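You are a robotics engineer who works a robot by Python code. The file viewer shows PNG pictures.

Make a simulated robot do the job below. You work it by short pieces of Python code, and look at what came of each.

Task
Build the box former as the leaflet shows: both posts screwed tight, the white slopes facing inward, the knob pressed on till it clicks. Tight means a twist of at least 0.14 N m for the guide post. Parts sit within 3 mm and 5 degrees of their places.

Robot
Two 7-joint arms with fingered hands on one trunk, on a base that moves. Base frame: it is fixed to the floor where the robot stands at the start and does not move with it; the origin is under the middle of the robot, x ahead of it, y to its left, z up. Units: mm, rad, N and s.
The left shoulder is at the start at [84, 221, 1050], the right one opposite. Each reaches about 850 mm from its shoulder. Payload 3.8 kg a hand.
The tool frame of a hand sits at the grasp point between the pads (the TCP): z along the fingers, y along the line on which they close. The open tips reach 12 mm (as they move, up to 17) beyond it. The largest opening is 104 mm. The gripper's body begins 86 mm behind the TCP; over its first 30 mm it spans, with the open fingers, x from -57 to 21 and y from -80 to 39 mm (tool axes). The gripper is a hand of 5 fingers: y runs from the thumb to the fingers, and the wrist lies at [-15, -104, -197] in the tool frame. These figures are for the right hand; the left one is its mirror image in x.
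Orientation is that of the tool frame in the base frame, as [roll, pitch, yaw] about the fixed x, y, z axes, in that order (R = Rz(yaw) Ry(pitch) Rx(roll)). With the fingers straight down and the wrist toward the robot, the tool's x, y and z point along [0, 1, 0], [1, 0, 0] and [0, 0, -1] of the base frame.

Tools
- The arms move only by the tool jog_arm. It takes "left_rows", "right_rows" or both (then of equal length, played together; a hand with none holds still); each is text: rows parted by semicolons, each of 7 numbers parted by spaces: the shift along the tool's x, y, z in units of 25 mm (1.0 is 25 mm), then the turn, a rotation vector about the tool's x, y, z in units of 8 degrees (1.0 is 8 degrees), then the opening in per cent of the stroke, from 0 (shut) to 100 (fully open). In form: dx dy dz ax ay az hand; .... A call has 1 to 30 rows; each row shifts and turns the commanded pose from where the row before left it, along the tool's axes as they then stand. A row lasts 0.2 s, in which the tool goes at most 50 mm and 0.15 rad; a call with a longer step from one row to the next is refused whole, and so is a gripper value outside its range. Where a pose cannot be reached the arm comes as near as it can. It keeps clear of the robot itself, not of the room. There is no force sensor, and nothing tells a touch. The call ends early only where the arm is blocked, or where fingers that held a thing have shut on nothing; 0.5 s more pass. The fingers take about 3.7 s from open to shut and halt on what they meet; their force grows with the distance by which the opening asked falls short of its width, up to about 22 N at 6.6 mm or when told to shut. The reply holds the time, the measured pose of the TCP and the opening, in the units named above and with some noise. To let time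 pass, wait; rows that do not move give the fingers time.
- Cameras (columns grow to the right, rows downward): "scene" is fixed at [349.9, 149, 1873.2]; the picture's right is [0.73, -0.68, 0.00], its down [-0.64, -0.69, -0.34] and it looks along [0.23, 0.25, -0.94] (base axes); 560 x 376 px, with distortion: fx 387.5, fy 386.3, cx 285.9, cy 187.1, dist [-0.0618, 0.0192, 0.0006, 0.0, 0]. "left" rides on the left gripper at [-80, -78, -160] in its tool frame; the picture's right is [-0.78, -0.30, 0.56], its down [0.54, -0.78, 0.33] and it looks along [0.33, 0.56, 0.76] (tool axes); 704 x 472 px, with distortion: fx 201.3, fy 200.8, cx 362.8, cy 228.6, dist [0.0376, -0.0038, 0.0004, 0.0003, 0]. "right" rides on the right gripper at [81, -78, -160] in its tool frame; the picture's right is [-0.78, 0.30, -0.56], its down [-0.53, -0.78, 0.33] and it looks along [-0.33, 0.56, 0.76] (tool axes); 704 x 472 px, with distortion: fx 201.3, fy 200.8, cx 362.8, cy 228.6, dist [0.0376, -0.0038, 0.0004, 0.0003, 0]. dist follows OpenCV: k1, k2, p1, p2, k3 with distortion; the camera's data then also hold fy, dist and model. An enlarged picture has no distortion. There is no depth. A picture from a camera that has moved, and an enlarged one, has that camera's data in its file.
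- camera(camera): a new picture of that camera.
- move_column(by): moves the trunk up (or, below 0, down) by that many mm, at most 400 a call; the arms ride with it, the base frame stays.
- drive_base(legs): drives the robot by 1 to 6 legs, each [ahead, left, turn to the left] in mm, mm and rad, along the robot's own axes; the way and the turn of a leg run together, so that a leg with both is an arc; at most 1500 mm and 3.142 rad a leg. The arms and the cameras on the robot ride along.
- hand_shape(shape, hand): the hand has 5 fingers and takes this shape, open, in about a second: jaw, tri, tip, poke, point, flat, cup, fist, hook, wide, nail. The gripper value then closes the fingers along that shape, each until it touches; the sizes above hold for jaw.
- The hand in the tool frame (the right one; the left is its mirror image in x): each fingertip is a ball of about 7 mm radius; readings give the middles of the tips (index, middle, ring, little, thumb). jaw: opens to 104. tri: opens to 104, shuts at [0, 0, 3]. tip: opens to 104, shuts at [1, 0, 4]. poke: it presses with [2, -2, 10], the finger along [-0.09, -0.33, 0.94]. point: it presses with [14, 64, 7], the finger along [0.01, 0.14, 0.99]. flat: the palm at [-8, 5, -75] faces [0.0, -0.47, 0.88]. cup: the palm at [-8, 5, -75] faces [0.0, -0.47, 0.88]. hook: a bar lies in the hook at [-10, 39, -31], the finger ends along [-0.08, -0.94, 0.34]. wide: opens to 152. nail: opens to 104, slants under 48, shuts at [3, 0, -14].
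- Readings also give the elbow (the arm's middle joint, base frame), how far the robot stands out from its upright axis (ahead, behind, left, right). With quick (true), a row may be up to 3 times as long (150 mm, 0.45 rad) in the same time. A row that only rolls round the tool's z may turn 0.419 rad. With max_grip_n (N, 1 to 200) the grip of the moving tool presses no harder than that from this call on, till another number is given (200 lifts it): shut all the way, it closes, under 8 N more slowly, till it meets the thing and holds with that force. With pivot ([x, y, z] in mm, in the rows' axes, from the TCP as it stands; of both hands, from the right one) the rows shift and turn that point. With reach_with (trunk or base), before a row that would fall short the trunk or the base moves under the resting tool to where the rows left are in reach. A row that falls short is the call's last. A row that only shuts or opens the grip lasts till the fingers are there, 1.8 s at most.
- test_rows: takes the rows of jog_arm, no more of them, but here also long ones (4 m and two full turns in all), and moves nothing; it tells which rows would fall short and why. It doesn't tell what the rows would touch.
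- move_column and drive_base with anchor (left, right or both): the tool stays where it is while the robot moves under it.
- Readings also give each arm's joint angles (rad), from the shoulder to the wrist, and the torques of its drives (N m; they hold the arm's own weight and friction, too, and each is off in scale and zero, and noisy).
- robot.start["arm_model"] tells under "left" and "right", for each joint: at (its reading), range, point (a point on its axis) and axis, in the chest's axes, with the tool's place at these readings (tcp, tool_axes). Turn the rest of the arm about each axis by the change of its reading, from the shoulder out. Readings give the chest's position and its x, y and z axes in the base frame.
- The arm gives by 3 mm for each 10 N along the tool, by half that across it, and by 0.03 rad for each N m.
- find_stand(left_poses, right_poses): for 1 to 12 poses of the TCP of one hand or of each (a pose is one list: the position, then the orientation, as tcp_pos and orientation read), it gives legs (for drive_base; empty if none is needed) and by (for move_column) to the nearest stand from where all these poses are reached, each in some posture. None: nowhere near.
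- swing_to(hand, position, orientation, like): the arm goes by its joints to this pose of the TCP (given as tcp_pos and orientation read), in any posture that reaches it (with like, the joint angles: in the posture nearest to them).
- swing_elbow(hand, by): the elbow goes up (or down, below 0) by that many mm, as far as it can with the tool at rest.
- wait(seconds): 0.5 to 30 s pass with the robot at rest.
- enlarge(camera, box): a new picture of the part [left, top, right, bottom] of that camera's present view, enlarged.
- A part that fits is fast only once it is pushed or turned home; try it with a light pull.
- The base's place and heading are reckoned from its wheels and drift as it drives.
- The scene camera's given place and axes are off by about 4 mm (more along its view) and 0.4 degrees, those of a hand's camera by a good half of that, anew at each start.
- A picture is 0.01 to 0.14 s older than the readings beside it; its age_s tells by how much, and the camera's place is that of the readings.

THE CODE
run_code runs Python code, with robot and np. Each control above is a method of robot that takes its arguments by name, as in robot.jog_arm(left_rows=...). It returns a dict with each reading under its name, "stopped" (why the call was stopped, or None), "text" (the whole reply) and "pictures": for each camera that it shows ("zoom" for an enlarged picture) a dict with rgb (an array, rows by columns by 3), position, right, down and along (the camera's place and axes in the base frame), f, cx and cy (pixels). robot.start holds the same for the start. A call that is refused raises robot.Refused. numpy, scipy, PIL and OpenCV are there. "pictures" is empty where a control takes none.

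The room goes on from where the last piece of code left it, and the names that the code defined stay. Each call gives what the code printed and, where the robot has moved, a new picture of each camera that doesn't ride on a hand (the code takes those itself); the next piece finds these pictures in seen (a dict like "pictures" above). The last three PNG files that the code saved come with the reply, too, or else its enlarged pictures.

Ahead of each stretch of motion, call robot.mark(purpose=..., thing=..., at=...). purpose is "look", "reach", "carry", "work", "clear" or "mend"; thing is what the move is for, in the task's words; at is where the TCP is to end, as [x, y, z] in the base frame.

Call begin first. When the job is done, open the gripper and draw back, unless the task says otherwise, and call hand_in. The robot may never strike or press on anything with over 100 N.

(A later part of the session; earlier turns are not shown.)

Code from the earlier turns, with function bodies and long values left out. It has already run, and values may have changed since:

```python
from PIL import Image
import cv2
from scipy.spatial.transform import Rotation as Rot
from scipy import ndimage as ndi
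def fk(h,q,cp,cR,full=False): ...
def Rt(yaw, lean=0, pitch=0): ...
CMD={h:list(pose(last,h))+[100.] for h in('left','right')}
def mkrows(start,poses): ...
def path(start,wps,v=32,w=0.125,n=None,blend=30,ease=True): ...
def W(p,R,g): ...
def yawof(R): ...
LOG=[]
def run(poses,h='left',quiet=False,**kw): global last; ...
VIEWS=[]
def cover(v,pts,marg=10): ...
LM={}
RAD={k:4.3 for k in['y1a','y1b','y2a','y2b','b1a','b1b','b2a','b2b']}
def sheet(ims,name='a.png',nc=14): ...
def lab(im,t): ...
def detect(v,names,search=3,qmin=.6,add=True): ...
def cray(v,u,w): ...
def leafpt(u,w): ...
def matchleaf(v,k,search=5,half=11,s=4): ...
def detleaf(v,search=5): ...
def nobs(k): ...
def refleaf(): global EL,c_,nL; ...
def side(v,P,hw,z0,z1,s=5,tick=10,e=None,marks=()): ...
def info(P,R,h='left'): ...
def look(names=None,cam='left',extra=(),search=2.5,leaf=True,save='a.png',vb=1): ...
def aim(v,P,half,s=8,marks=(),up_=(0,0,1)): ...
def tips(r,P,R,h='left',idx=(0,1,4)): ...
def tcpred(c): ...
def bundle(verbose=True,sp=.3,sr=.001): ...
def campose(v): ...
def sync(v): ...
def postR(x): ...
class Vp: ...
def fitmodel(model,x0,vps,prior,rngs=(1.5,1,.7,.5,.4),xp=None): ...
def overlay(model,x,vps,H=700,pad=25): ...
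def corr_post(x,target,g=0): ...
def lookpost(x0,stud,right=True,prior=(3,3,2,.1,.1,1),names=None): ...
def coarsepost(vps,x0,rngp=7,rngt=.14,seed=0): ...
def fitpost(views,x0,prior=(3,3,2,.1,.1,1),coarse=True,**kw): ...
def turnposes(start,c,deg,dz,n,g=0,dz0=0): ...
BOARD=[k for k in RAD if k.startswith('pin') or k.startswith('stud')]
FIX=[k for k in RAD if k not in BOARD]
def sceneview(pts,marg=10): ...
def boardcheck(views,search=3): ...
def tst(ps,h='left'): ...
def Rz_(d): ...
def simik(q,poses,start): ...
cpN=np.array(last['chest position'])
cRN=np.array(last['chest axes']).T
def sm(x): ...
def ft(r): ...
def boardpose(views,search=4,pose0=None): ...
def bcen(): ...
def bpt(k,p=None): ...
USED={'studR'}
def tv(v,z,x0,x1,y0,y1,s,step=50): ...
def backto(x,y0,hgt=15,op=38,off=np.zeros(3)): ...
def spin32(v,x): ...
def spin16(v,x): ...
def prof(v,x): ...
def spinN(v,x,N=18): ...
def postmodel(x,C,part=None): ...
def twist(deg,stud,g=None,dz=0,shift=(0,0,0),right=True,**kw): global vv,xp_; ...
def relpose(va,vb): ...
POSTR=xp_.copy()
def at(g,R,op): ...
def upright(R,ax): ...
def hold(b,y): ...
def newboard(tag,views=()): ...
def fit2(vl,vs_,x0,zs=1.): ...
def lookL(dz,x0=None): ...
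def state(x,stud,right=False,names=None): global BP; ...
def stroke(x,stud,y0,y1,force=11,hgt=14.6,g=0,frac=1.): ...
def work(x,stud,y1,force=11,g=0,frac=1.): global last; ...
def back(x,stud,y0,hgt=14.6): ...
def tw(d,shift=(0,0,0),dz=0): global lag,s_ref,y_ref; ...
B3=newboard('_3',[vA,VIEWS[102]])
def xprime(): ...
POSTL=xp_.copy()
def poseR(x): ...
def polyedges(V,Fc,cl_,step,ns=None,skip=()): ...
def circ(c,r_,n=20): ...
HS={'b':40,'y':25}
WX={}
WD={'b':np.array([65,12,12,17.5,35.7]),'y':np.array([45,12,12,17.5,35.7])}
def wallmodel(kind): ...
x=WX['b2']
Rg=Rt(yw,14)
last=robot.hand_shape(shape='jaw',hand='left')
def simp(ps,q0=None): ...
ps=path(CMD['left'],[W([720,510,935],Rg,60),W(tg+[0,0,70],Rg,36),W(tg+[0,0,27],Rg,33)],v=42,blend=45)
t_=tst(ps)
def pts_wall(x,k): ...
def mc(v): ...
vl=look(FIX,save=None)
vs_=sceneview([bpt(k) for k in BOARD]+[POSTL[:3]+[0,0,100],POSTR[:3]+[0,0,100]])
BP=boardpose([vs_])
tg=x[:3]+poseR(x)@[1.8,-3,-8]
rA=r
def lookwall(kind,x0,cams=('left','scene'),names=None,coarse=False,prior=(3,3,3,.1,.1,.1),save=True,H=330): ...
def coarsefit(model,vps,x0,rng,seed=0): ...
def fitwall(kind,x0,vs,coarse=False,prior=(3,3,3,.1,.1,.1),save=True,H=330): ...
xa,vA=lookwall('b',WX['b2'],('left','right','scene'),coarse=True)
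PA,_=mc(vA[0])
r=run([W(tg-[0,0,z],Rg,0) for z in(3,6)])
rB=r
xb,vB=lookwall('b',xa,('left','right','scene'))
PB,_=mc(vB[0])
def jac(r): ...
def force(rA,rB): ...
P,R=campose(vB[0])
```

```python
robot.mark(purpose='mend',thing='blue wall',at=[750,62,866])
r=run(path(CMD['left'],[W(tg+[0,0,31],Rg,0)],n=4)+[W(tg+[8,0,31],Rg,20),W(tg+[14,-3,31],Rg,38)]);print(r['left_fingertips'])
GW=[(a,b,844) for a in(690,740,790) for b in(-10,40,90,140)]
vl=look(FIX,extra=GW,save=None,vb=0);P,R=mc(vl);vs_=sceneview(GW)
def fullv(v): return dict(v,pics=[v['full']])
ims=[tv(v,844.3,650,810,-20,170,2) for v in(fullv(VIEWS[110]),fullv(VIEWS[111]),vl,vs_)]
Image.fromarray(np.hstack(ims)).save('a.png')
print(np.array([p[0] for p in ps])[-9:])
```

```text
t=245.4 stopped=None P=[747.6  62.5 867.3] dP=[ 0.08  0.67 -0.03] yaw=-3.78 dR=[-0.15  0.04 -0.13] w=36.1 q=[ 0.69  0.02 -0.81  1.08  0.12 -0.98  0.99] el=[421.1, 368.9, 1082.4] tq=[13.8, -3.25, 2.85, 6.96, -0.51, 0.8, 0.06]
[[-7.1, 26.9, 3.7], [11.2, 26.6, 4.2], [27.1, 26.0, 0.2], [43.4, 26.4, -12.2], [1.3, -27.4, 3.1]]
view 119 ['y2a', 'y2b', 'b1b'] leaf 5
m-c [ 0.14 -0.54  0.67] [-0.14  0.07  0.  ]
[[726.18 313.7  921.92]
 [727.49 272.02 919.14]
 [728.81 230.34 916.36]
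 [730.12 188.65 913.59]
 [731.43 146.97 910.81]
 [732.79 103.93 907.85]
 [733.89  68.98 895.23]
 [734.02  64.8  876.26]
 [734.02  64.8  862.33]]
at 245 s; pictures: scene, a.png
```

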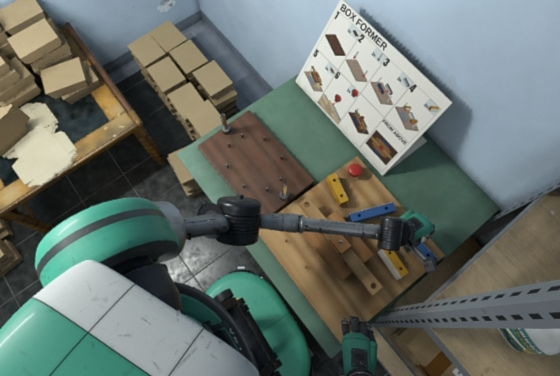

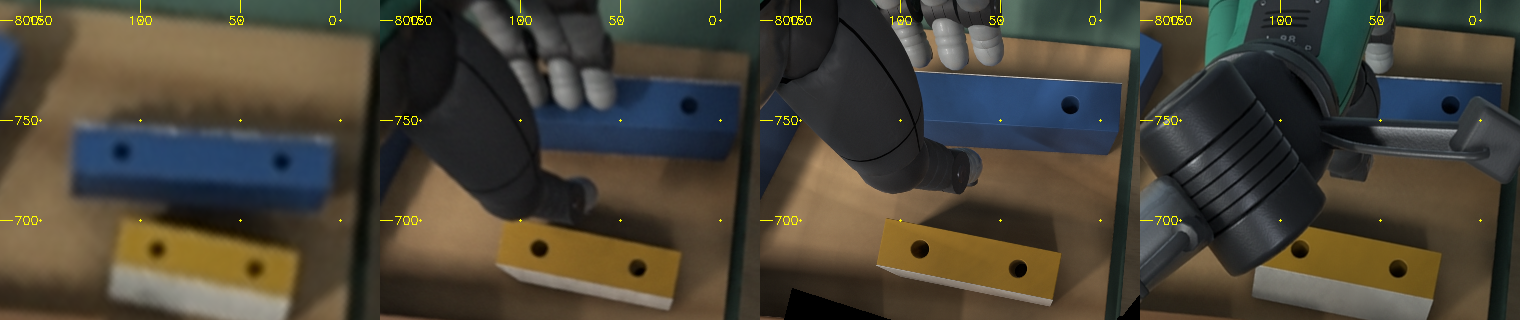

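```python
x=fitwall('b',WX['b2']+[28,-13,0,0,0,0],[vl,vs_],True,prior=(3,3,.1,.002,.002,.1));WX['b2']=x.copy();assert abs(x[0]-760)<2 and abs(np.degrees(x[5])+3.6)<1
sync(vl);CMD['left'][2]=38.;Rg=Rt(np.degrees(x[5]),14);tg=x[:3]+poseR(x)@[1.3,-1.5,-9]
robot.mark(purpose='reach',thing='blue wall',at=[float(a) for a in tg])
r=run(path(CMD['left'],[W(tg+[0,0,27],Rg,40),W(tg,Rg,38)],n=6,blend=8));assert abs(r['left_tcp_pos'][2]-tg[2])<3
r=run([W(tg,Rg,0),W(tg,Rg,0)],max_grip_n=8);print(r['left_fingertips']);rA=r
xa,vA=lookwall('b',WX['b2'],('left','right','scene'),coarse=True);PA,_=mc(vA[0])
```

```text
wall [760.09  54.98 844.33] [ 0.03 -0.15 -3.33] inl 97 sd [0.06 0.05 0.1 ] [0.1  0.08 0.08]
 in tool [ 0.44 12.84 24.29] [-120.14 -119.55   15.16]
t=247.1 stopped=None P=[760.9  54.1 834.8] dP=[-0.43  0.69 -0.54] yaw=-3.05 dR=[-0.2   0.1   0.29] w=40.3 q=[ 0.8  -0.03 -0.95  0.83  0.19 -0.82  1.07] el=[439.1, 353.0, 1104.3] tq=[14.77, -3.66, 2.54, 5.91, -0.39, 0.74, 0.01]
t=248.6 stopped=None P=[760.6  53.9 834.5] dP=[-0.73  0.49 -0.84] yaw=-3.16 dR=[-0.26  0.1   0.17] w=22.9 q=[ 0.8  -0.03 -0.95  0.83  0.19 -0.82  1.07] el=[438.9, 350.1, 1102.5] tq=[14.85, -3.82, 2.81, 5.69, -0.42, 0.63, 0.06]
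[[-6.8, 15.2, 4.2], [11.1, 16.1, 2.9], [28.2, 15.1, 0.0], [42.6, 13.4, -12.0], [-0.9, -20.8, 2.8]]
view 121 ['y2a', 'y2b'] leaf 4
view 122 ['y1a', 'y1b', 'y2a', 'b1a', 'b1b', 'pa', 'ppin', 'pinRn_3'] leaf 11
wall [759.03  54.5  843.81] [0.42 0.31 0.04] inl 115 sd [0.08 0.05 0.13] [0.16 0.13 0.08]
 in tool [-1.44 -2.82 -8.86] [-122.94 -116.18   15.28]
m-c [ 0.47  0.18 -0.47] [-0.07  0.02  0.17]
at 249 s; pictures: scene
```

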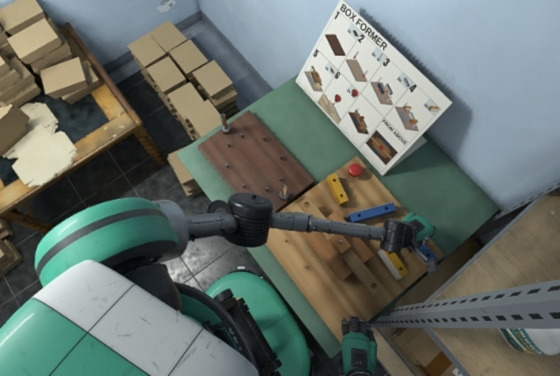

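```python
r=run([W(tg-[0,0,z],Rg,0) for z in(5,11,16)]);print(r['left_fingertips']);rB=r
_ov=overlay
def overlay(*a,**k):
    im=_ov(*a,**k)
    return im if im.shape[1]<=1500 else cv2.resize(im,None,fx=1500/im.shape[1],fy=1500/im.shape[1],interpolation=cv2.INTER_AREA)
xb,vB=lookwall('b',xa,('left','right','scene'));PB,_=mc(vB[0]);force(rA,rB);print(PB-PA)
```

```text
t=249.6 stopped=None P=[763.4  52.5 825.1] dP=[ 2.07 -0.91  5.76] yaw=-3.40 dR=[-0.4  -0.29 -0.07] w=22.3 q=[ 0.84 -0.02 -1.06  0.76  0.25 -0.76  1.13] el=[446.5, 348.4, 1111.2] tq=[7.65, -2.2, 0.67, 2.82, 0.16, -0.43, -0.04]
[[-6.8, 15.2, 4.2], [11.1, 16.1, 2.9], [27.6, 14.8, -0.3], [43.2, 13.5, -11.7], [-0.5, -21.5, 3.4]]
view 124 ['y2a', 'y2b'] leaf 5
view 125 ['y1a', 'y1b', 'y2a', 'b1a', 'b1b', 'pa', 'ppin', 'pinRn_3'] leaf 10
wall [758.73  54.48 843.57] [ 0.54 -0.21  0.47] inl 125 sd [0.07 0.05 0.11] [0.14 0.12 0.07]
 in tool [ -3.08  -4.11 -18.29] [-123.39 -115.44   15.88]
m-c [ 1.53 -0.7   5.78] [-0.32 -0.36  0.02]
dtau [-7.2   1.62 -2.14 -2.87  0.58 -1.06 -0.1 ] Jz [ 0.59 -0.18  0.18  0.32 -0.03  0.1   0.02] Fz on hand 11.0 F [-0.43  1.79 12.46]
[ 1.06 -0.88 -9.75]
at 250 s; pictures: scene, a.png
```

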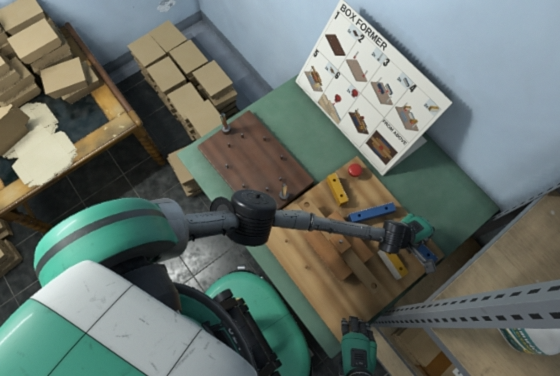

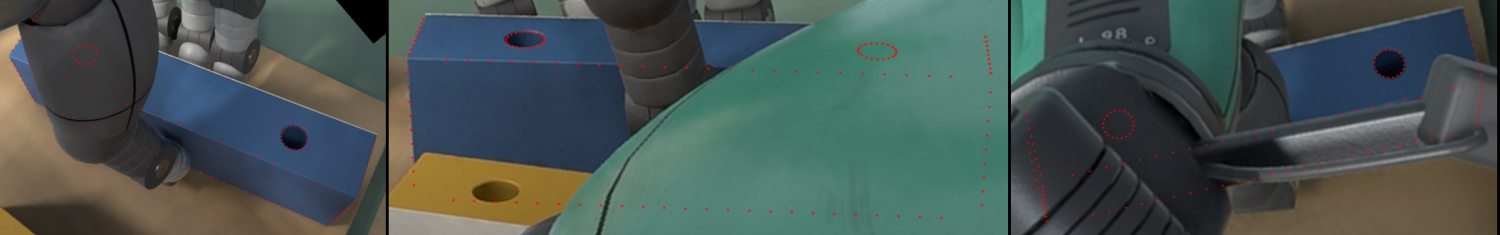

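```python
def target(pa,pb,az):
    a,b=bpt(pa),bpt(pb);d=a-b;y=np.degrees(np.arctan2(d[1],d[0]))+90;y=az+(y-az+90)%180-90;return np.r_[((a+b)/2)[:2],BZ()+35.7,0,0,np.radians(y)]
def BZ(): return np.mean([LM[k][2] for k in BOARD if k.startswith('pin')])-18.8
def handfor(xt,x,P,R,dz=0,g=0):
    Q=poseR(xt)@poseR(x).T;return W(xt[:3]+[0,0,dz]+Q@(P-x[:3]),Q@R,g)
xt=target('pinNl','pinNr',0);print(xt[:3],np.degrees(xt[5]))
P,R=campose(vB[0]);P=P+[-1,0,0];wh=handfor(xt,xb,P,R,24)
ps=path(CMD['left'],[W(tg+[0,4,45],Rg,0),W([700,215,958],wh[1],0),W([560,500,958],wh[1],0),W(wh[0]+[0,0,50],wh[1],0),wh],v=38,blend=30)
t_=tst(ps);print(t_,len(ps),simp(ps));assert t_.startswith('every')
robot.mark(purpose='carry',thing='blue wall',at=[float(a) for a in wh[0]-[0,0,24]]);r=run(ps,max_grip_n=12);print(r['left_fingertips'])
def xfrom(Pn,Rn,P,R,x):
    Q=Rn@R.T;Rw=Q@poseR(x);y=np.arctan2(Rw[1,0],Rw[0,0]);t=Rot.from_matrix(Rz_(-np.degrees(y))@Rw).as_rotvec();return np.r_[Pn+Q@(x[:3]-P),t[:2],y]
def hoverlook(kind,xprev,Pp,Rp,pins,az,coarse=True,right=False):
    global BP
    xe=xfrom(*CMD['left'][:2],Pp,Rp,xprev);pts=pts_wall(xe,kind);nm=[k for k in FIX+B3 if k.split('_')[0] not in USED|set(pins)]
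    vl=look(nm,extra=pts,save=None,vb=0);vs_=sceneview(pts+[bpt(k) for k in BOARD]);P,R=mc(vl);vs=[vl,vs_]
    if right:vs.append(look(nm,cam='right',extra=pts,save=None,vb=0))
    out,_=detect(vs_,[k for k in nm if '_' in k],3,add=False);print('board check',{k:(f['P']-LM[k])[:2].round(1).tolist() for k,f in out.items()})
    x=fitwall(kind,xfrom(P,R,Pp,Rp,xprev),vs,coarse,H=400);xt=target(*pins,az);Rw=poseR(x)
    print('hole err',[(x[:3]+Rw@[0,s*HS[kind],-35.7]-(xt[:3]+poseR(xt)@[0,s*HS[kind],-35.7])).round(2) for s in(1,-1)]);return x,P,R,xt,vs
for k,p in(('postL_3',POSTL),('postR_3',POSTR)):
    LM[k]=np.r_[bpt('stud'+k[4])[:2],p[2]+100];RAD[k]=4;B3.append(k)
    for i in(103,109,112):print(list(detect(VIEWS[i],[k],2)[0]))
x,P,R,xt,vs=hoverlook('b',xb,*campose(vB[0]),('pinNl','pinNr'),0)
```

```text
[526.36 544.91 857.51] -3.261501871314067
every row is in reach 20 ok=True min|q6|=0.09 q1min=0.20 q2max=1.93 step=0.28 end=[ 1.09  1.78 -2.    2.04 -0.08 -0.1   1.76]
t=254.0 stopped=None P=[529.  543.3 860.1] dP=[-0.3   0.53 -2.96] yaw=-7.10 dR=[-0.13 -0.21 -0.05] w=21.2 q=[ 1.13  1.78 -2.04  2.03 -0.14 -0.09  1.81] el=[244.0, 710.1, 1301.8] tq=[3.08, 5.43, 5.47, 2.43, -0.16, 0.15, 0.08]
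[[-4.8, 16.8, 3.9], [11.0, 15.7, 4.2], [27.6, 14.8, -0.3], [42.0, 12.5, -11.5], [-1.1, -20.7, 3.0]]
['postL_3']
['postL_3']
['postL_3']
[]
['postR_3']
['postR_3']
view 127 ['y1a', 'y1b', 'b1a', 'b1b', 'pa', 'pinRf_3', 'pinRn_3', 'pinFr_3', 'postL_3', 'postR_3'] leaf 10
m-c [-0.19 -0.77 -2.11] [-0.04 -0.29 -0.05]
board check {'pinRf_3': [0.0, -0.2], 'pinRn_3': [0.1, -0.1], 'pinFl_3': [0.2, -0.3], 'pinFr_3': [0.1, -0.2], 'pinLf_3': [0.2, -0.3], 'postL_3': [0.0, 0.1], 'postR_3': [0.1, -0.1]}
wall [526.2  544.09 878.45] [ 0.08  1.38 -2.94] inl 134 sd [0.05 0.04 0.12] [0.12 0.12 0.05]
 in tool [ -2.84  -3.   -17.38] [-123.23 -114.12   14.14]
hole err [array([-1.24, -0.72, 21.01]), array([-0.78, -0.74, 20.9 ])]
at 254 s; pictures: scene, a.png
```

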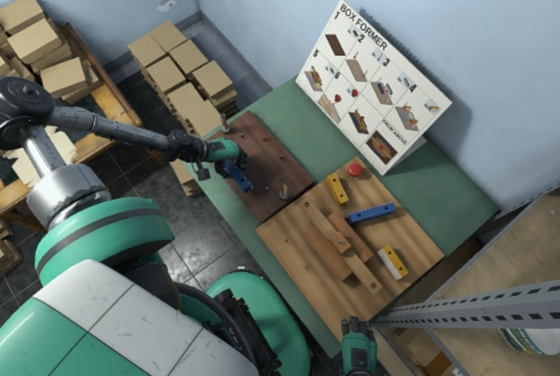

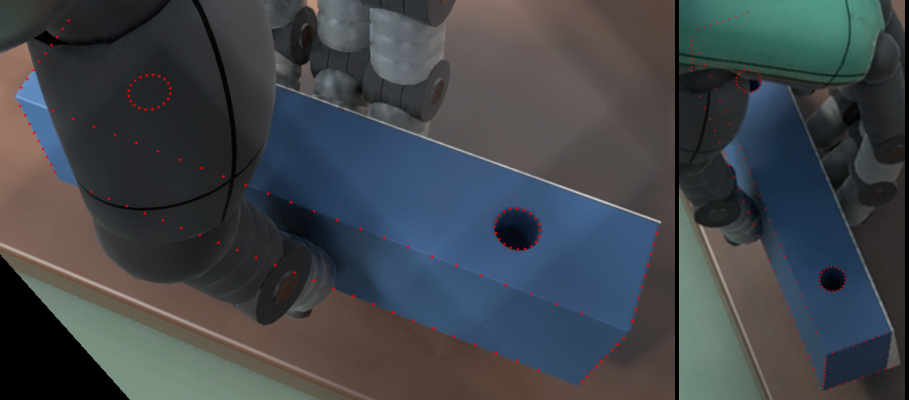

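```python
def insert(x,xt,dzs,off=(0,0,0),g=0):
    xt=xt.copy();xt[:3]+=off;return [handfor(xt,x,CMD['left'][0]+0,CMD['left'][1],dz,g) for dz in dzs]
sync(vs[0]);ps=insert(x,xt,[21,19,15,9,3,-2],(.1,-.15,0));t_=tst(ps);print(t_,simp(ps));assert t_.startswith('every')
rA=last;r=run(ps);force(rA,r)
x,P,R,xt,vs=hoverlook('b',x,P,R,('pinNl','pinNr'),0)
```

```text
every row is in reach ok=True min|q6|=0.09 q1min=1.26 q2max=1.80 step=0.09 end=[ 1.57  1.78 -2.49  1.97 -0.34 -0.09  1.93]
t=255.7 stopped=None P=[529.  542.9 839.8] dP=[-0.77  0.29  1.71] yaw=-7.11 dR=[-0.26  0.27  0.31] w=21.6 q=[ 1.55  1.77 -2.47  1.96 -0.32 -0.09  1.93] el=[239.4, 715.2, 1276.8] tq=[1.94, 0.08, 4.07, 1.6, -0.14, 0.13, 0.05]
dtau [-1.14 -5.35 -1.4  -0.83  0.02 -0.02 -0.03] Jz [0.27 0.01 0.3  0.14 0.01 0.03 0.02] Fz on hand 4.2 F [-14.41   9.92  28.25]
view 129 ['y1a', 'y1b', 'b1a', 'b1b', 'pa', 'pinRf_3', 'pinRn_3', 'pinFr_3', 'postL_3', 'postR_3'] leaf 9
m-c [ 0.16 -0.05  1.07] [-0.14  0.22  0.37]
board check {'pinRf_3': [0.0, -0.2], 'pinRn_3': [0.0, -0.1], 'pinFl_3': [0.2, -0.3], 'pinFr_3': [0.1, -0.2], 'pinLf_3': [0.2, -0.3], 'postL_3': [-0.0, 0.1], 'postR_3': [0.1, -0.1]}
wall [526.31 544.8  857.3 ] [-0.16  0.07 -3.01] inl 131 sd [0.05 0.04 0.12] [0.11 0.11 0.05]
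 in tool [ -3.01  -3.34 -18.09] [-123.17 -114.3    14.28]
hole err [array([-0.28, -0.21, -0.34]), array([ 0.1 , -0.23, -0.11])]
at 256 s; pictures: scene, a.png
```

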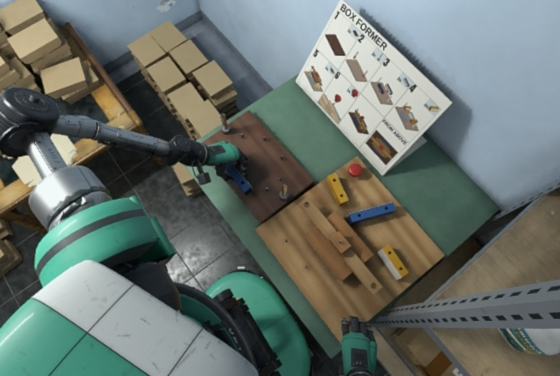

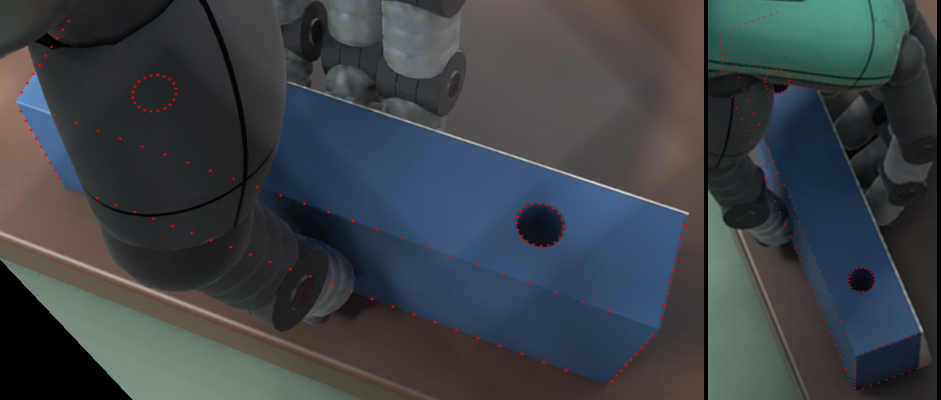

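```python
P0,R0_,_=CMD['left'];robot.mark(purpose='work',thing='blue wall',at=[float(a) for a in P0])
r=run([W(P0+[0,0,z],R0_,0) for z in(-3,-5,-5,0,4,6)]);force(rA,r)
x,P,R,xt,vs=hoverlook('b',x,P,R,('pinNl','pinNr'),0)
```

```text
t=257.2 stopped=None P=[530.  544.3 844.4] dP=[0.23 1.69 0.31] yaw=-7.11 dR=[-0.15  0.26  0.31] w=22.1 q=[ 1.47  1.77 -2.38  1.98 -0.29 -0.09  1.9 ] el=[239.5, 712.7, 1280.1] tq=[2.94, 1.28, 4.28, 1.95, -0.13, 0.25, 0.13]
dtau [-0.14 -4.15 -1.19 -0.48  0.03  0.1   0.05] Jz [0.27 0.02 0.3  0.14 0.01 0.03 0.02] Fz on hand 2.1 F [-9.86  7.21 18.51]
view 131 ['y1a', 'y1b', 'b1a', 'b1b', 'pa', 'pinRf_3', 'pinRn_3', 'pinFr_3', 'postL_3', 'postR_3'] leaf 9
m-c [-0.14  0.57  0.58] [-0.1   0.25  0.34]
board check {'pinRf_3': [0.0, -0.2], 'pinRn_3': [0.0, -0.1], 'pinFl_3': [0.1, -0.3], 'pinFr_3': [0.1, -0.2], 'pinLf_3': [0.1, -0.3], 'postL_3': [0.0, 0.1], 'postR_3': [0.1, -0.1]}
wall [526.06 545.36 862.95] [ 0.13  0.44 -3.15] inl 125 sd [0.05 0.04 0.12] [0.12 0.11 0.06]
 in tool [ -3.08  -3.3  -18.21] [-122.8  -114.1    14.12]
hole err [array([-0.66,  0.54,  5.51]), array([-0.46,  0.52,  5.34])]
at 257 s; pictures: scene, a.png
```

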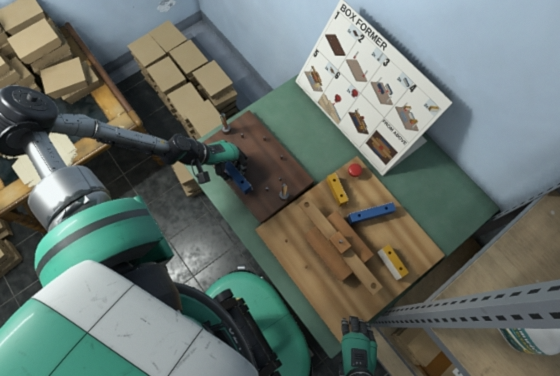

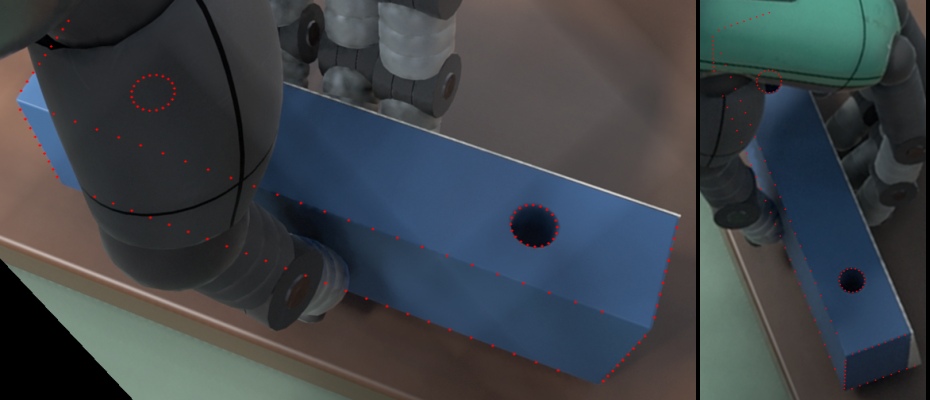

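```python
Pq=P0+[.3,-.3,0]
r=run([W(Pq+[0,0,z],R0_,0) for z in(14,22,19,13,6,0,-5,-9)],max_grip_n=18);force(rA,r)
x,P,R,xt,vs=hoverlook('b',x,P,R,('pinNl','pinNr'),0)
```

```text
t=259.0 stopped=None P=[532.9 543.2 837.6] dP=[2.83 0.89 8.51] yaw=-7.14 dR=[-0.08 -0.09  0.29] w=20.9 q=[ 1.61  1.76 -2.53  1.94 -0.41 -0.09  2.02] el=[242.4, 710.7, 1273.7] tq=[-2.75, -1.78, -1.02, -0.03, -0.18, -0.3, -0.18]
dtau [-5.83 -7.21 -6.49 -2.46 -0.02 -0.45 -0.26] Jz [ 0.28 -0.    0.3   0.14  0.01  0.02  0.02] Fz on hand 19.8 F [-20.56  15.01  54.97]
view 133 ['y1a', 'y1b', 'b1b', 'pa', 'pinRf_3', 'pinRn_3', 'pinFr_3', 'postL_3', 'postR_3'] leaf 9
m-c [ 1.47 -0.23  7.87] [-0.06 -0.16  0.28]
board check {'pinRf_3': [0.0, -0.2], 'pinRn_3': [0.1, -0.2], 'pinFl_3': [0.1, -0.3], 'pinFr_3': [0.1, -0.2], 'pinLf_3': [0.1, -0.3], 'postL_3': [-0.0, 0.1], 'postR_3': [0.1, -0.1]}
wall [526.86 544.57 857.29] [-0.17  0.08 -3.21] inl 129 sd [0.05 0.04 0.11] [0.11 0.11 0.05]
 in tool [ -3.43  -4.23 -20.3 ] [-123.01 -114.26   13.73]
hole err [array([ 0.4 , -0.45, -0.34]), array([ 0.53, -0.45, -0.1 ])]
at 259 s; pictures: scene, a.png
```

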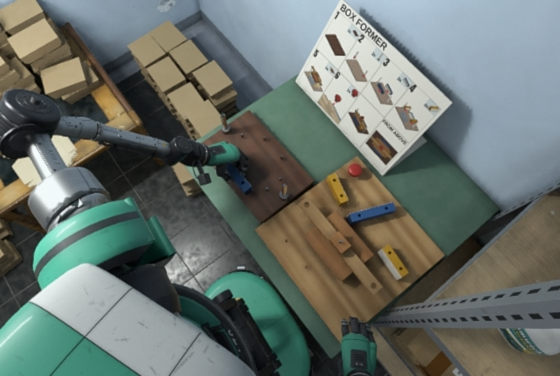

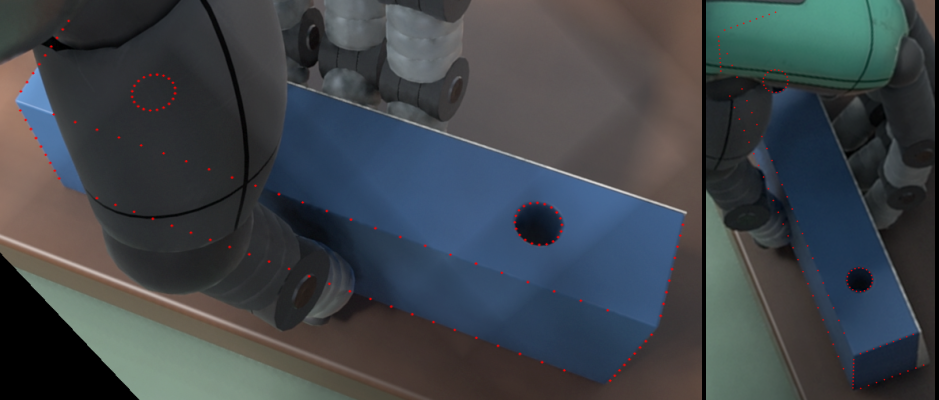

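```python
USED|={'pinNl','pinNr'};XBN=x.copy()
x=WX['b1'];Rg=Rt(np.degrees(x[5])-180,-12);tg=x[:3]+poseR(x)@[1.3,2,-11.5];info(tg,Rg)
robot.mark(purpose='clear',thing='blue wall',at=[float(a) for a in Pq+[0,0,60]])
r=run([W(Pq+[0,0,-2],R0_,0),W(Pq+[0,0,-1],R0_,42),W(Pq+[0,0,0],R0_,42)],quiet=True)
for via,yv in(([600,470,955],-50),([640,500,945],-55),([660,480,940],-65)):
    ps=path(CMD['left'],[W(Pq+[0,0,62],R0_,42),W(via,Rt(yv,4),42),W(tg+[-10,20,85],Rg,42),W(tg+[0,0,32],Rg,42)],v=40,blend=28);t_=tst(ps);print(t_[:150],len(ps),simp(ps))
```

```text
[734.9  201.71 832.88] -118 [-56. 120.] 0.66 56.0 [ 0.8   0.14 -0.49  0.7   1.13 -1.34 -1.89] [ 458.  409. 1110.]
every row is in reach 21 ok=False min|q6|=0.02 q1min=-1.15 q2max=2.57 step=0.36 end=[-1.15  2.57  0.49  1.63  0.01  0.46  0.9 ]
every row is in reach 21 ok=False min|q6|=0.01 q1min=-1.15 q2max=2.57 step=0.36 end=[-1.15  2.57  0.49  1.63  0.01  0.46  0.9 ]
every row is in reach 21 ok=False min|q6|=0.02 q1min=-1.15 q2max=2.57 step=0.35 end=[-1.15  2.57  0.49  1.63  0.01  0.46  0.9 ]
at 260 s; pictures: scene
```

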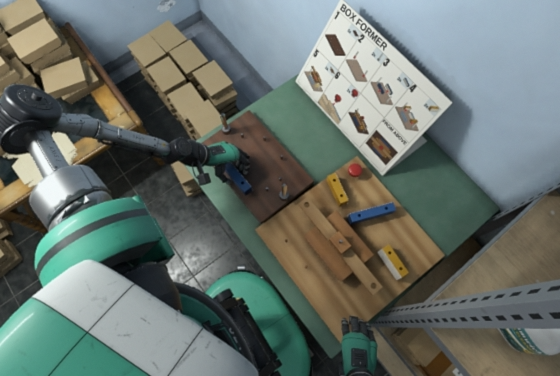

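```python
for via,yv,lv in(([600,430,955],-7,0),([640,400,955],-7,0),([660,360,955],-20,-5),([680,330,950],-35,-8),([620,450,955],-7,-12)):
    ps=path(CMD['left'],[W(Pq+[5,-5,95],Rt(-7,10),42),W(via,Rt(yv,lv),42),W(tg+[-5,10,75],Rg,42),W(tg+[0,0,32],Rg,42)],v=40,blend=28);t_=tst(ps);print(via,t_[:100],len(ps),simp(ps))
```

```text
[600, 430, 955] every row is in reach 25 ok=True min|q6|=0.12 q1min=0.34 q2max=1.92 step=0.37 end=[ 0.97  0.37 -1.07  0.85  1.66 -1.18 -1.76]
[640, 400, 955] every row is in reach 26 ok=True min|q6|=0.12 q1min=0.31 q2max=1.91 step=0.37 end=[ 0.97  0.37 -1.07  0.85  1.66 -1.19 -1.76]
[660, 360, 955] every row is in reach 25 ok=True min|q6|=0.12 q1min=0.25 q2max=1.91 step=0.37 end=[ 0.95  0.36 -1.02  0.85  1.62 -1.2  -1.75]
[680, 330, 950] every row is in reach 24 ok=True min|q6|=0.12 q1min=0.16 q2max=1.91 step=0.37 end=[ 0.93  0.34 -0.97  0.85  1.57 -1.22 -1.75]
[620, 450, 955] every row is in reach 25 ok=True min|q6|=0.12 q1min=0.33 q2max=1.91 step=0.37 end=[ 0.97  0.37 -1.07  0.85  1.66 -1.19 -1.76]
at 260 s; pictures: scene
```

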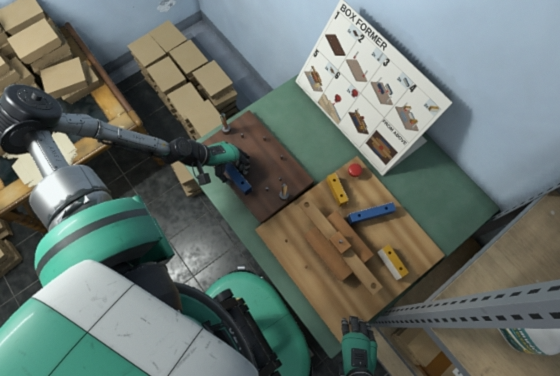

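```python
ps=path(CMD['left'],[W(Pq+[5,-5,108],Rt(-7,10),42),W([680,330,955],Rt(-35,-8),42),W(tg+[-5,10,75],Rg,42),W(tg+[0,0,32],Rg,42)],v=40,blend=28);t_=tst(ps);print(t_[:100],len(ps),simp(ps));assert t_.startswith('every')
robot.mark(purpose='reach',thing='blue wall',at=[float(a) for a in tg]);r=run(ps)
x,vs=lookwall('b',WX['b1'],('left','right'),coarse=True,names=[k for k in FIX+B3 if k.split('_')[0] not in USED]);P,R=mc(vs[0]);print(x-WX['b1'])
vs_=sceneview([bpt(k) for k in BOARD]+pts_wall(XBN,'b')+[LM['postL_3'],LM['postR_3']]);boardpose([vs_]);XBN=fitwall('b',XBN,[vs_],save=False,prior=(3,3,.1,.003,.003,.1))
```

```text
every row is in reach 24 ok=True min|q6|=0.11 q1min=-0.04 q2max=1.97 step=0.37 end=[ 0.91  0.33 -0.9   0.85  1.51 -1.25 -1.75]
t=265.6 stopped=None P=[736.4 202.5 864.5] dP=[ 1.5   0.79 -0.38] yaw=-117.41 dR=[0.17 0.01 0.1 ] w=43.7 q=[ 0.91  0.31 -0.88  0.82  1.49 -1.26 -1.77] el=[470.7, 446.3, 1130.1] tq=[15.3, 0.68, 3.92, 5.32, 0.65, 0.26, 0.1]
view 135 ['y1a', 'y1b', 'y2a', 'y2b', 'b1b', 'pb', 'ppin'] leaf 0
view 136 ['y1a', 'y1b', 'y2a', 'b1b', 'ppin', 'pinRn_3'] leaf 8
wall [736.47 199.75 844.54] [-0.03  0.52 62.7 ] inl 139 sd [0.04 0.04 0.04] [0.05 0.15 0.06]
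 in tool [-2.28  2.79 19.54] [-121.17  121.42  -13.15]
m-c [ 1.26  1.32 -0.75] [0.11 0.12 0.15]
[ 0.4   0.12  0.16 -0.    0.01  0.  ]
board pose [  5.27 -14.65   1.68] n 5 maxres 0.07
wall [526.65 544.2  857.29] [-0.14  0.05 -3.29] inl 21 sd [0.09 0.11 0.1 ] [0.15 0.15 0.11]
at 266 s; pictures: scene, a.png
```

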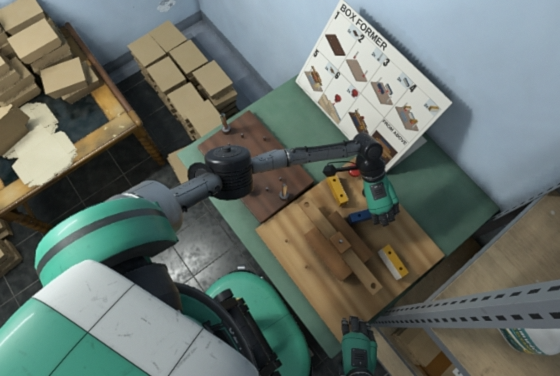

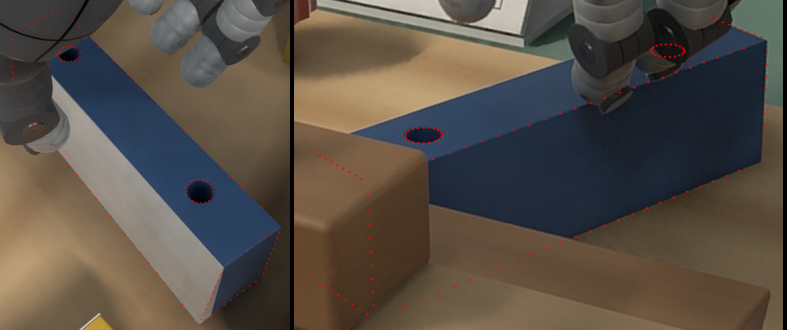

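```python
sync(vs[0]);FIX=[k for k in FIX if not k.startswith('b1')];tg=x[:3]+poseR(WX['b1'])@[1.3,3,-11.5]
def NMS(): return [k for k in FIX+B3 if k.split('_')[0] not in USED]
r=run(path(CMD['left'],[W(tg,Rg,35)],n=4)+[W(tg,Rg,0),W(tg,Rg,0)],max_grip_n=12);print(r['left_fingertips'])
xb,vB=lookwall('b',x,('left','right'),coarse=True,names=NMS());P,R=mc(vB[0])
xt=target('pinFl','pinFr',180);wh=handfor(xt,xb,P,R,24);print(xt[:3],np.degrees(xt[5]),yawof(wh[1]))
sync(vB[0]);Rm=Rz_(-20)@wh[1]
ps=path(CMD['left'],[W(tg+[0,0,75],Rz_(6)@Rg,0),W([705,430,925],Rm,0),W(wh[0]+[0,0,32],wh[1],0),wh],v=38,blend=30);t_=tst(ps);print(t_,len(ps),simp(ps))
def clear(ps,obj,rad,z1,extra):
    m=[]
    for p,R_,g in ps:
        X=p+np.array([e[0] for e in extra])@R_.T;d=np.hypot(np.maximum(np.hypot(*(X[:,:2]-obj[:2]).T)-rad,0),np.maximum(X[:,2]-z1,0))-[e[1] for e in extra];m.append(d)
    return np.min(m,0).round()
HAND=[([-80,-78,-160],35),([0,-25,0],10),([0,-50,-50],20),([0,50,-40],12),([45,40,-40],12)]
def held(x,kind,P,R): return [(R.T@(p-P),0) for p in pts_wall(x,kind)]
print(clear(ps,LM['postR_3'],7,921,HAND),clear(ps,LM['postR_3'],7,921,held(xb,'b',P,R)).min(),clear(ps,LM['knob'],20,845,held(xb,'b',P,R)).min())
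```

```text
t=268.4 stopped=None P=[733.9 202.5 832.6] dP=[-0.51  0.21 -0.44] yaw=-117.28 dR=[0.37 0.16 0.24] w=22.2 q=[ 0.9   0.26 -0.88  0.7   1.49 -1.22 -1.86] el=[468.9, 427.5, 1127.8] tq=[15.43, -0.54, 3.53, 5.23, 0.74, 0.13, 0.09]
[[-5.6, 17.0, 3.6], [11.2, 15.5, 4.1], [26.7, 14.7, -0.5], [41.6, 13.1, -12.0], [-1.0, -20.1, 2.6]]
view 138 ['y1a', 'y1b', 'y2a', 'pb', 'ppin'] leaf 0
view 139 ['y1a', 'y1b', 'y2a', 'ppin', 'pinRn_3'] leaf 7
wall [737.78 202.28 844.34] [ 0.03  0.55 67.44] inl 115 sd [0.05 0.05 0.05] [0.06 0.17 0.06]
 in tool [  6.61  -1.13 -10.39] [-115.94  126.08  -12.82]
m-c [-0.99  1.   -0.23] [0.2  0.04 0.22]
[667.2  537.24 857.62] 176.958075298371 -7.76773939999649
every row is in reach 20 ok=True min|q6|=0.84 q1min=-0.04 q2max=1.27 step=0.16 end=[-0.03  1.21 -0.43  1.88  0.45 -0.84  0.74]
[ 58.  83.  67. 137. 159.] 63.0 44.0
at 268 s; pictures: scene, a.png
```

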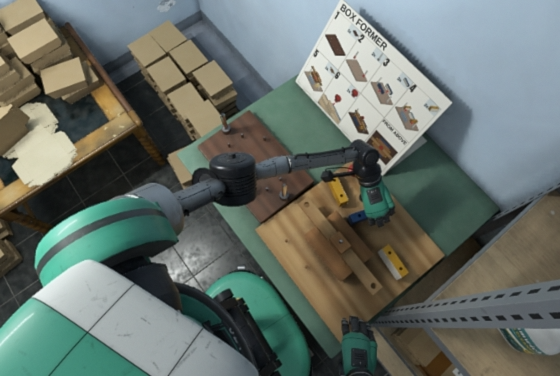

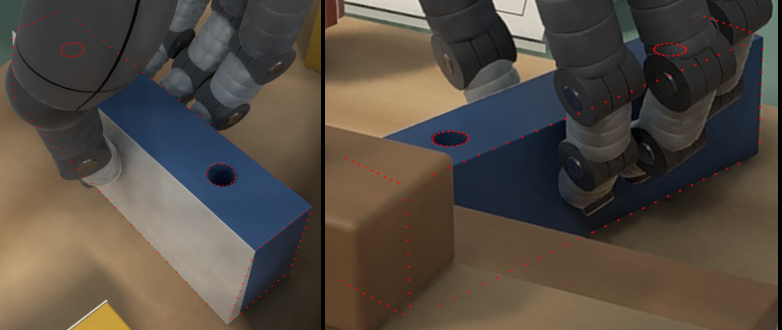

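```python
robot.mark(purpose='carry',thing='blue wall',at=[float(a) for a in wh[0]-[0,0,24]]);r=run(ps);print(r['left_fingertips'])
x,P,R,xt,vs=hoverlook('b',xb,P,R,('pinFl','pinFr'),180,right=True)
```

```text
t=272.8 stopped=None P=[670.1 532.4 869.2] dP=[ 2.51 -0.41 -0.88] yaw=-8.04 dR=[-0.33  0.04 -0.27] w=21.5 q=[ 0.04  1.24 -0.51  1.86  0.47 -0.82  0.77] el=[303.3, 682.4, 1191.5] tq=[7.57, 9.55, 6.62, 3.4, -0.68, 0.41, 0.1]
[[-5.5, 16.0, 3.8], [10.7, 14.5, 3.1], [26.7, 14.7, -0.5], [42.5, 13.3, -12.6], [-0.8, -21.1, 3.2]]
view 140 ['y1a', 'pinRf_3', 'pinRn_3', 'pinLf_3', 'pinLn_3', 'postR_3'] leaf 9
m-c [ 1.98 -0.35 -1.44] [-0.38  0.03 -0.23]
view 142 ['y1a', 'y1b', 'y2a', 'pa', 'ppin', 'pinRn_3'] leaf 14
board check {'pinRf_3': [0.0, -0.2], 'pinRn_3': [0.0, -0.2], 'pinLn_3': [0.1, -0.2], 'postL_3': [-0.0, 0.0], 'postR_3': [0.1, -0.1]}
wall [668.69 536.76 880.22] [  0.69   0.36 176.24] inl 139 sd [0.07 0.05 0.11] [0.09 0.14 0.06]
 in tool [  6.35  -1.61 -10.51] [-116.46  125.65  -13.6 ]
hole err [array([ 1.18, -0.91, 22.84]), array([ 2.19, -0.97, 21.87])]
at 273 s; pictures: scene, a.png
```

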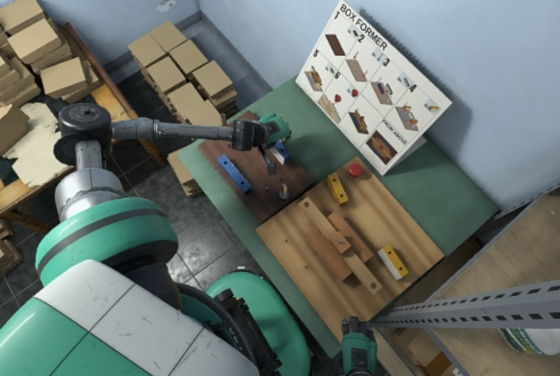

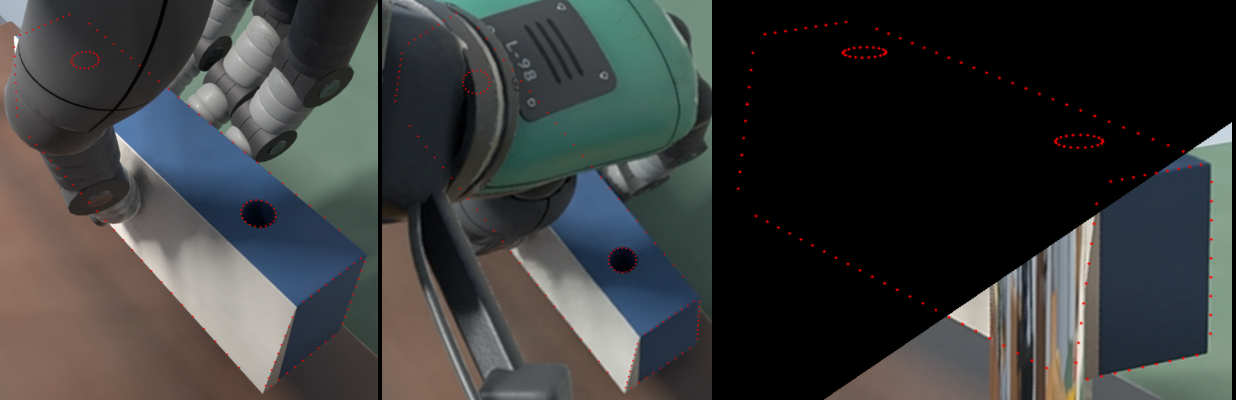

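```python
sync(vs[0]);ps=insert(x,xt,[21.5,19.5,15,9,3,-3,-7],(.1,-.15,0));t_=tst(ps);print(t_,simp(ps));assert t_.startswith('every')
rA=last;r=run(ps,max_grip_n=16);force(rA,r)
x,P,R,xt,vs=hoverlook('b',x,P,R,('pinFl','pinFr'),180)
```

```text
every row is in reach ok=True min|q6|=0.81 q1min=0.04 q2max=1.23 step=0.02 end=[ 0.04  1.16 -0.54  1.79  0.39 -0.81  0.77]
t=274.6 stopped=None P=[668.9 532.9 845. ] dP=[ 0.73 -0.06  5.77] yaw=-7.44 dR=[ 0.02 -0.35 -0.17] w=18.4 q=[ 0.04  1.17 -0.53  1.8   0.4  -0.81  0.76] el=[302.2, 671.4, 1168.3] tq=[3.23, 7.59, 3.24, 2.0, -0.1, 0.47, 0.1]
dtau [-4.34 -1.96 -3.38 -1.4   0.58  0.06  0.  ] Jz [ 0.41  0.19  0.38  0.17 -0.07  0.05  0.  ] Fz on hand 9.5 F [-1.15  0.51 10.56]
view 143 ['y1a', 'pinRf_3', 'pinRn_3', 'pinLf_3', 'pinLn_3', 'postR_3'] leaf 8
m-c [ 0.36 -0.55  6.42] [ 0.07 -0.51 -0.11]
board check {'pinRf_3': [0.0, -0.2], 'pinRn_3': [0.0, -0.2], 'postL_3': [-0.1, -0.0], 'postR_3': [0.1, -0.1]}
wall [667.3  537.1  857.66] [ -0.2    0.34 176.54] inl 121 sd [0.09 0.06 0.16] [0.1  0.15 0.06]
 in tool [  6.94  -1.95 -10.76] [-116.82  125.32  -13.36]
hole err [array([ 0.03, -0.  , -0.35]), array([ 0.62, -0.04, -0.07])]
at 275 s; pictures: scene, a.png
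```

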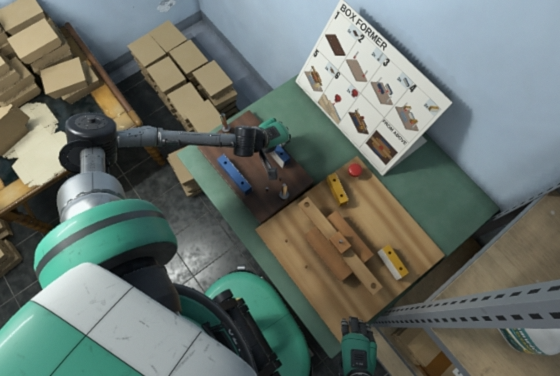

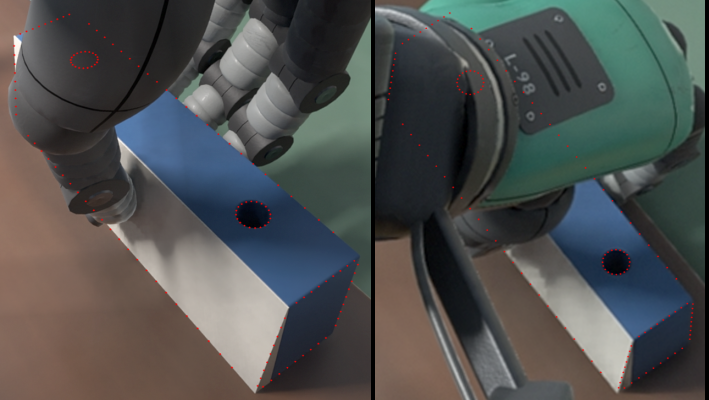

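```python
USED|={'pinFl','pinFr'};XBF=x.copy();P0,R0_,_=CMD['left'];P0=P0+[0,0,6]
x=WX['y1'];Rg=Rt(np.degrees(x[5])-90,0);tg=x[:3]+[0,0,-10];info(tg,Rg)
robot.mark(purpose='clear',thing='blue wall',at=[float(a) for a in P0+[0,0,50]])
ps=[W(P0,R0_,0),W(P0,R0_,45)];ps+=path(ps[-1],[W(P0+[0,0,38],R0_,50),W(P0+[12,-35,58],Rt(-22,-10),75)],blend=15);r=run(ps)
robot.mark(purpose='reach',thing='yellow wall',at=[float(a) for a in tg])
last=robot.hand_shape(shape='tri',hand='left');CMD['left'][2]=100.
ps=path(CMD['left'],[W(tg+[0,5,72],Rg,100),W(tg+[0,0,30],Rg,100)],v=40,blend=25);t_=tst(ps);print(t_[:100],len(ps),simp(ps),clear(ps,LM['postR_3'],7,921,HAND+[([0,-62,-10],12)]));assert t_.startswith('every')
r=run(ps);print(r['left_fingertips'])
x,vs=lookwall('y',WX['y1'],('left','right'),coarse=True,names=NMS());P,R=mc(vs[0]);print(x-WX['y1'])
```

```text
[714.72 315.55 834.38] -111 [-56. 128.] 0.74 80.0 [ 0.74  0.29 -0.34  0.77  1.07 -1.57 -1.79] [ 448.  457. 1103.]
t=277.6 stopped=None P=[680.8 497.6 903.2] dP=[ 0.63 -0.36 -0.03] yaw=-21.66 dR=[ 0.1  -0.14  0.34] w=79.3 q=[ 0.12  1.29 -0.53  1.9   0.69 -0.73  0.48] el=[312.0, 683.5, 1206.4] tq=[7.65, 9.05, 7.03, 2.66, -0.31, 0.75, 0.09]
every row is in reach 16 ok=True min|q6|=0.69 q1min=0.14 q2max=1.29 step=0.22 end=[ 0.86  0.52 -0.86  0.9   1.57 -1.42 -1.66] [ 91.  84.  75. 113. 145.  83.]
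t=282.4 stopped=None P=[713.2 317.  864.1] dP=[-1.52  1.45 -0.28] yaw=-111.26 dR=[ 0.06 -0.09 -0.25] w=98.1 q=[ 0.86  0.51 -0.84  0.89  1.55 -1.43 -1.67] el=[458.6, 504.2, 1136.8] tq=[14.67, 2.83, 4.44, 4.79, 0.64, 0.08, 0.13]
[[-9.4, 59.7, 3.1], [9.0, 59.2, 4.3], [24.5, -7.6, -55.3], [35.8, -7.9, -60.1], [-0.7, -58.9, 0.8]]
view 145 ['y1a', 'y1b', 'y2a', 'y2b', 'pa', 'pb', 'ppin', 'pinRf_3', 'postR_3'] leaf 1
view 146 ['y1a', 'y1b', 'y2a', 'pa', 'ppin', 'pinRn_3'] leaf 8
wall [714.9  315.65 844.88] [ -0.07  -0.25 -20.97] inl 160 sd [0.04 0.04 0.04] [0.07 0.11 0.07]
 in tool [ 0.51  0.13 19.29] [179.9   -0.3   -0.26]
m-c [-0.29  0.41 -0.22] [-0.   -0.09 -0.15]
[ 0.17  0.1   0.5  -0.   -0.    0.  ]
at 282 s; pictures: scene, a.png
```

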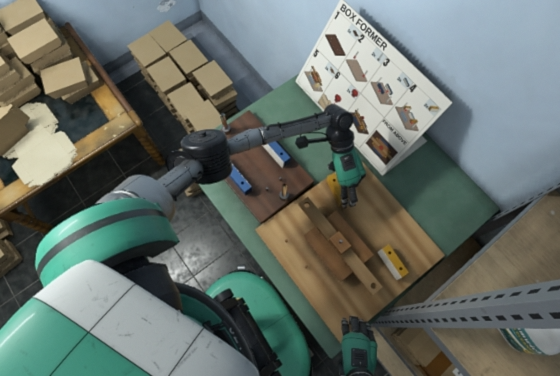

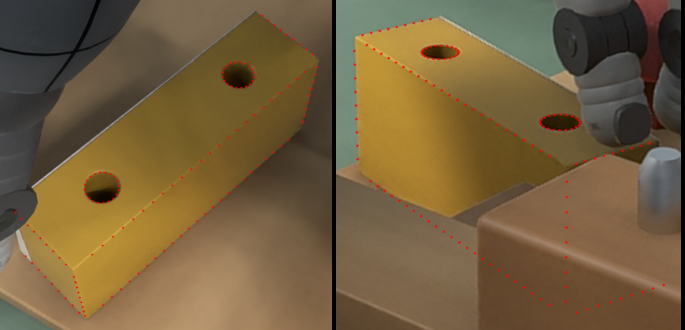

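```python
sync(vs[0]);FIX=[k for k in FIX if not k.startswith('y1')];tg=WX['y1'][:3]+[0.1,0,-8]
r=run(path(CMD['left'],[W(tg,Rg,100)],n=4)+[W(tg,Rg,0),W(tg,Rg,0)],max_grip_n=11);print(r['left_fingertips'])
xb,vB=lookwall('y',x,('left','right'),coarse=True,names=NMS());P,R=mc(vB[0])
xt=target('pinRf','pinRn',90);wh=handfor(xt,xb,P,R,24);print(xt[:3],np.degrees(xt[5]),yawof(wh[1]))
sync(vB[0])
def held(x,kind,P,R): return [(R.T@(x[:3]+poseR(x)@[a,b,c]-P),0) for a in(-12,17) for b in np.linspace(-WD[kind][0],WD[kind][0],13) for c in(0,-36)]
def dense(ps): return [w for a,b in zip([CMD['left']]+ps,ps) for w in path(a,[b],n=4,ease=False)]
ps=path(CMD['left'],[W(tg+[0,5,85],Rz_(10)@Rg,0),W([665,465,925],Rz_(-22)@wh[1],0),W(wh[0]+[0,6,42],wh[1],0),wh],v=36,blend=25);t_=tst(ps);print(t_,len(ps),simp(ps))
print(clear(dense(ps),LM['postR_3'],7,921,HAND+[([0,-58,0],10)]),clear(dense(ps),LM['postR_3'],7,921,held(xb,'y',P,R)).min(),clear(dense(ps),XBF[:3]+[-3,-55,0],17,858,held(xb,'y',P,R)).min())
```

```text
t=285.2 stopped=None P=[714.3 315.2 836.6] dP=[-0.52 -0.35  0.22] yaw=-110.63 dR=[-0.05 -0.04  0.38] w=85.6 q=[ 0.86  0.46 -0.84  0.78  1.54 -1.4  -1.74] el=[459.8, 491.6, 1130.4] tq=[15.26, 1.69, 4.06, 4.45, 0.8, -0.05, 0.08]
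[[-8.6, 51.1, 3.9], [8.4, 51.2, 4.6], [24.4, -8.5, -61.4], [36.0, -7.8, -67.5], [0.1, -48.7, 2.7]]
view 147 ['y2a', 'y2b', 'pa', 'pb', 'ppin', 'pinRf_3'] leaf 1
view 148 ['y2a', 'pa', 'ppin', 'pinRn_3'] leaf 9
wall [714.96 314.38 845.35] [  0.19   1.56 -21.47] inl 141 sd [0.04 0.05 0.05] [0.08 0.11 0.07]
 in tool [ 0.76  1.3  -8.7 ] [-179.78   -1.34   -2.46]
m-c [-0.12  0.32  0.28] [ 0.   -0.01  0.38]
[591.95 450.56 857.96] 86.82931821653199 -2.319959626701317
every row is in reach 20 ok=True min|q6|=0.67 q1min=-0.14 q2max=1.47 step=0.29 end=[-0.14  1.31 -0.52  2.17  0.26 -0.9   1.24]
[71. 35. 41. 47. 79. 54.] 27.0 14.0
at 285 s; pictures: scene, a.png
```

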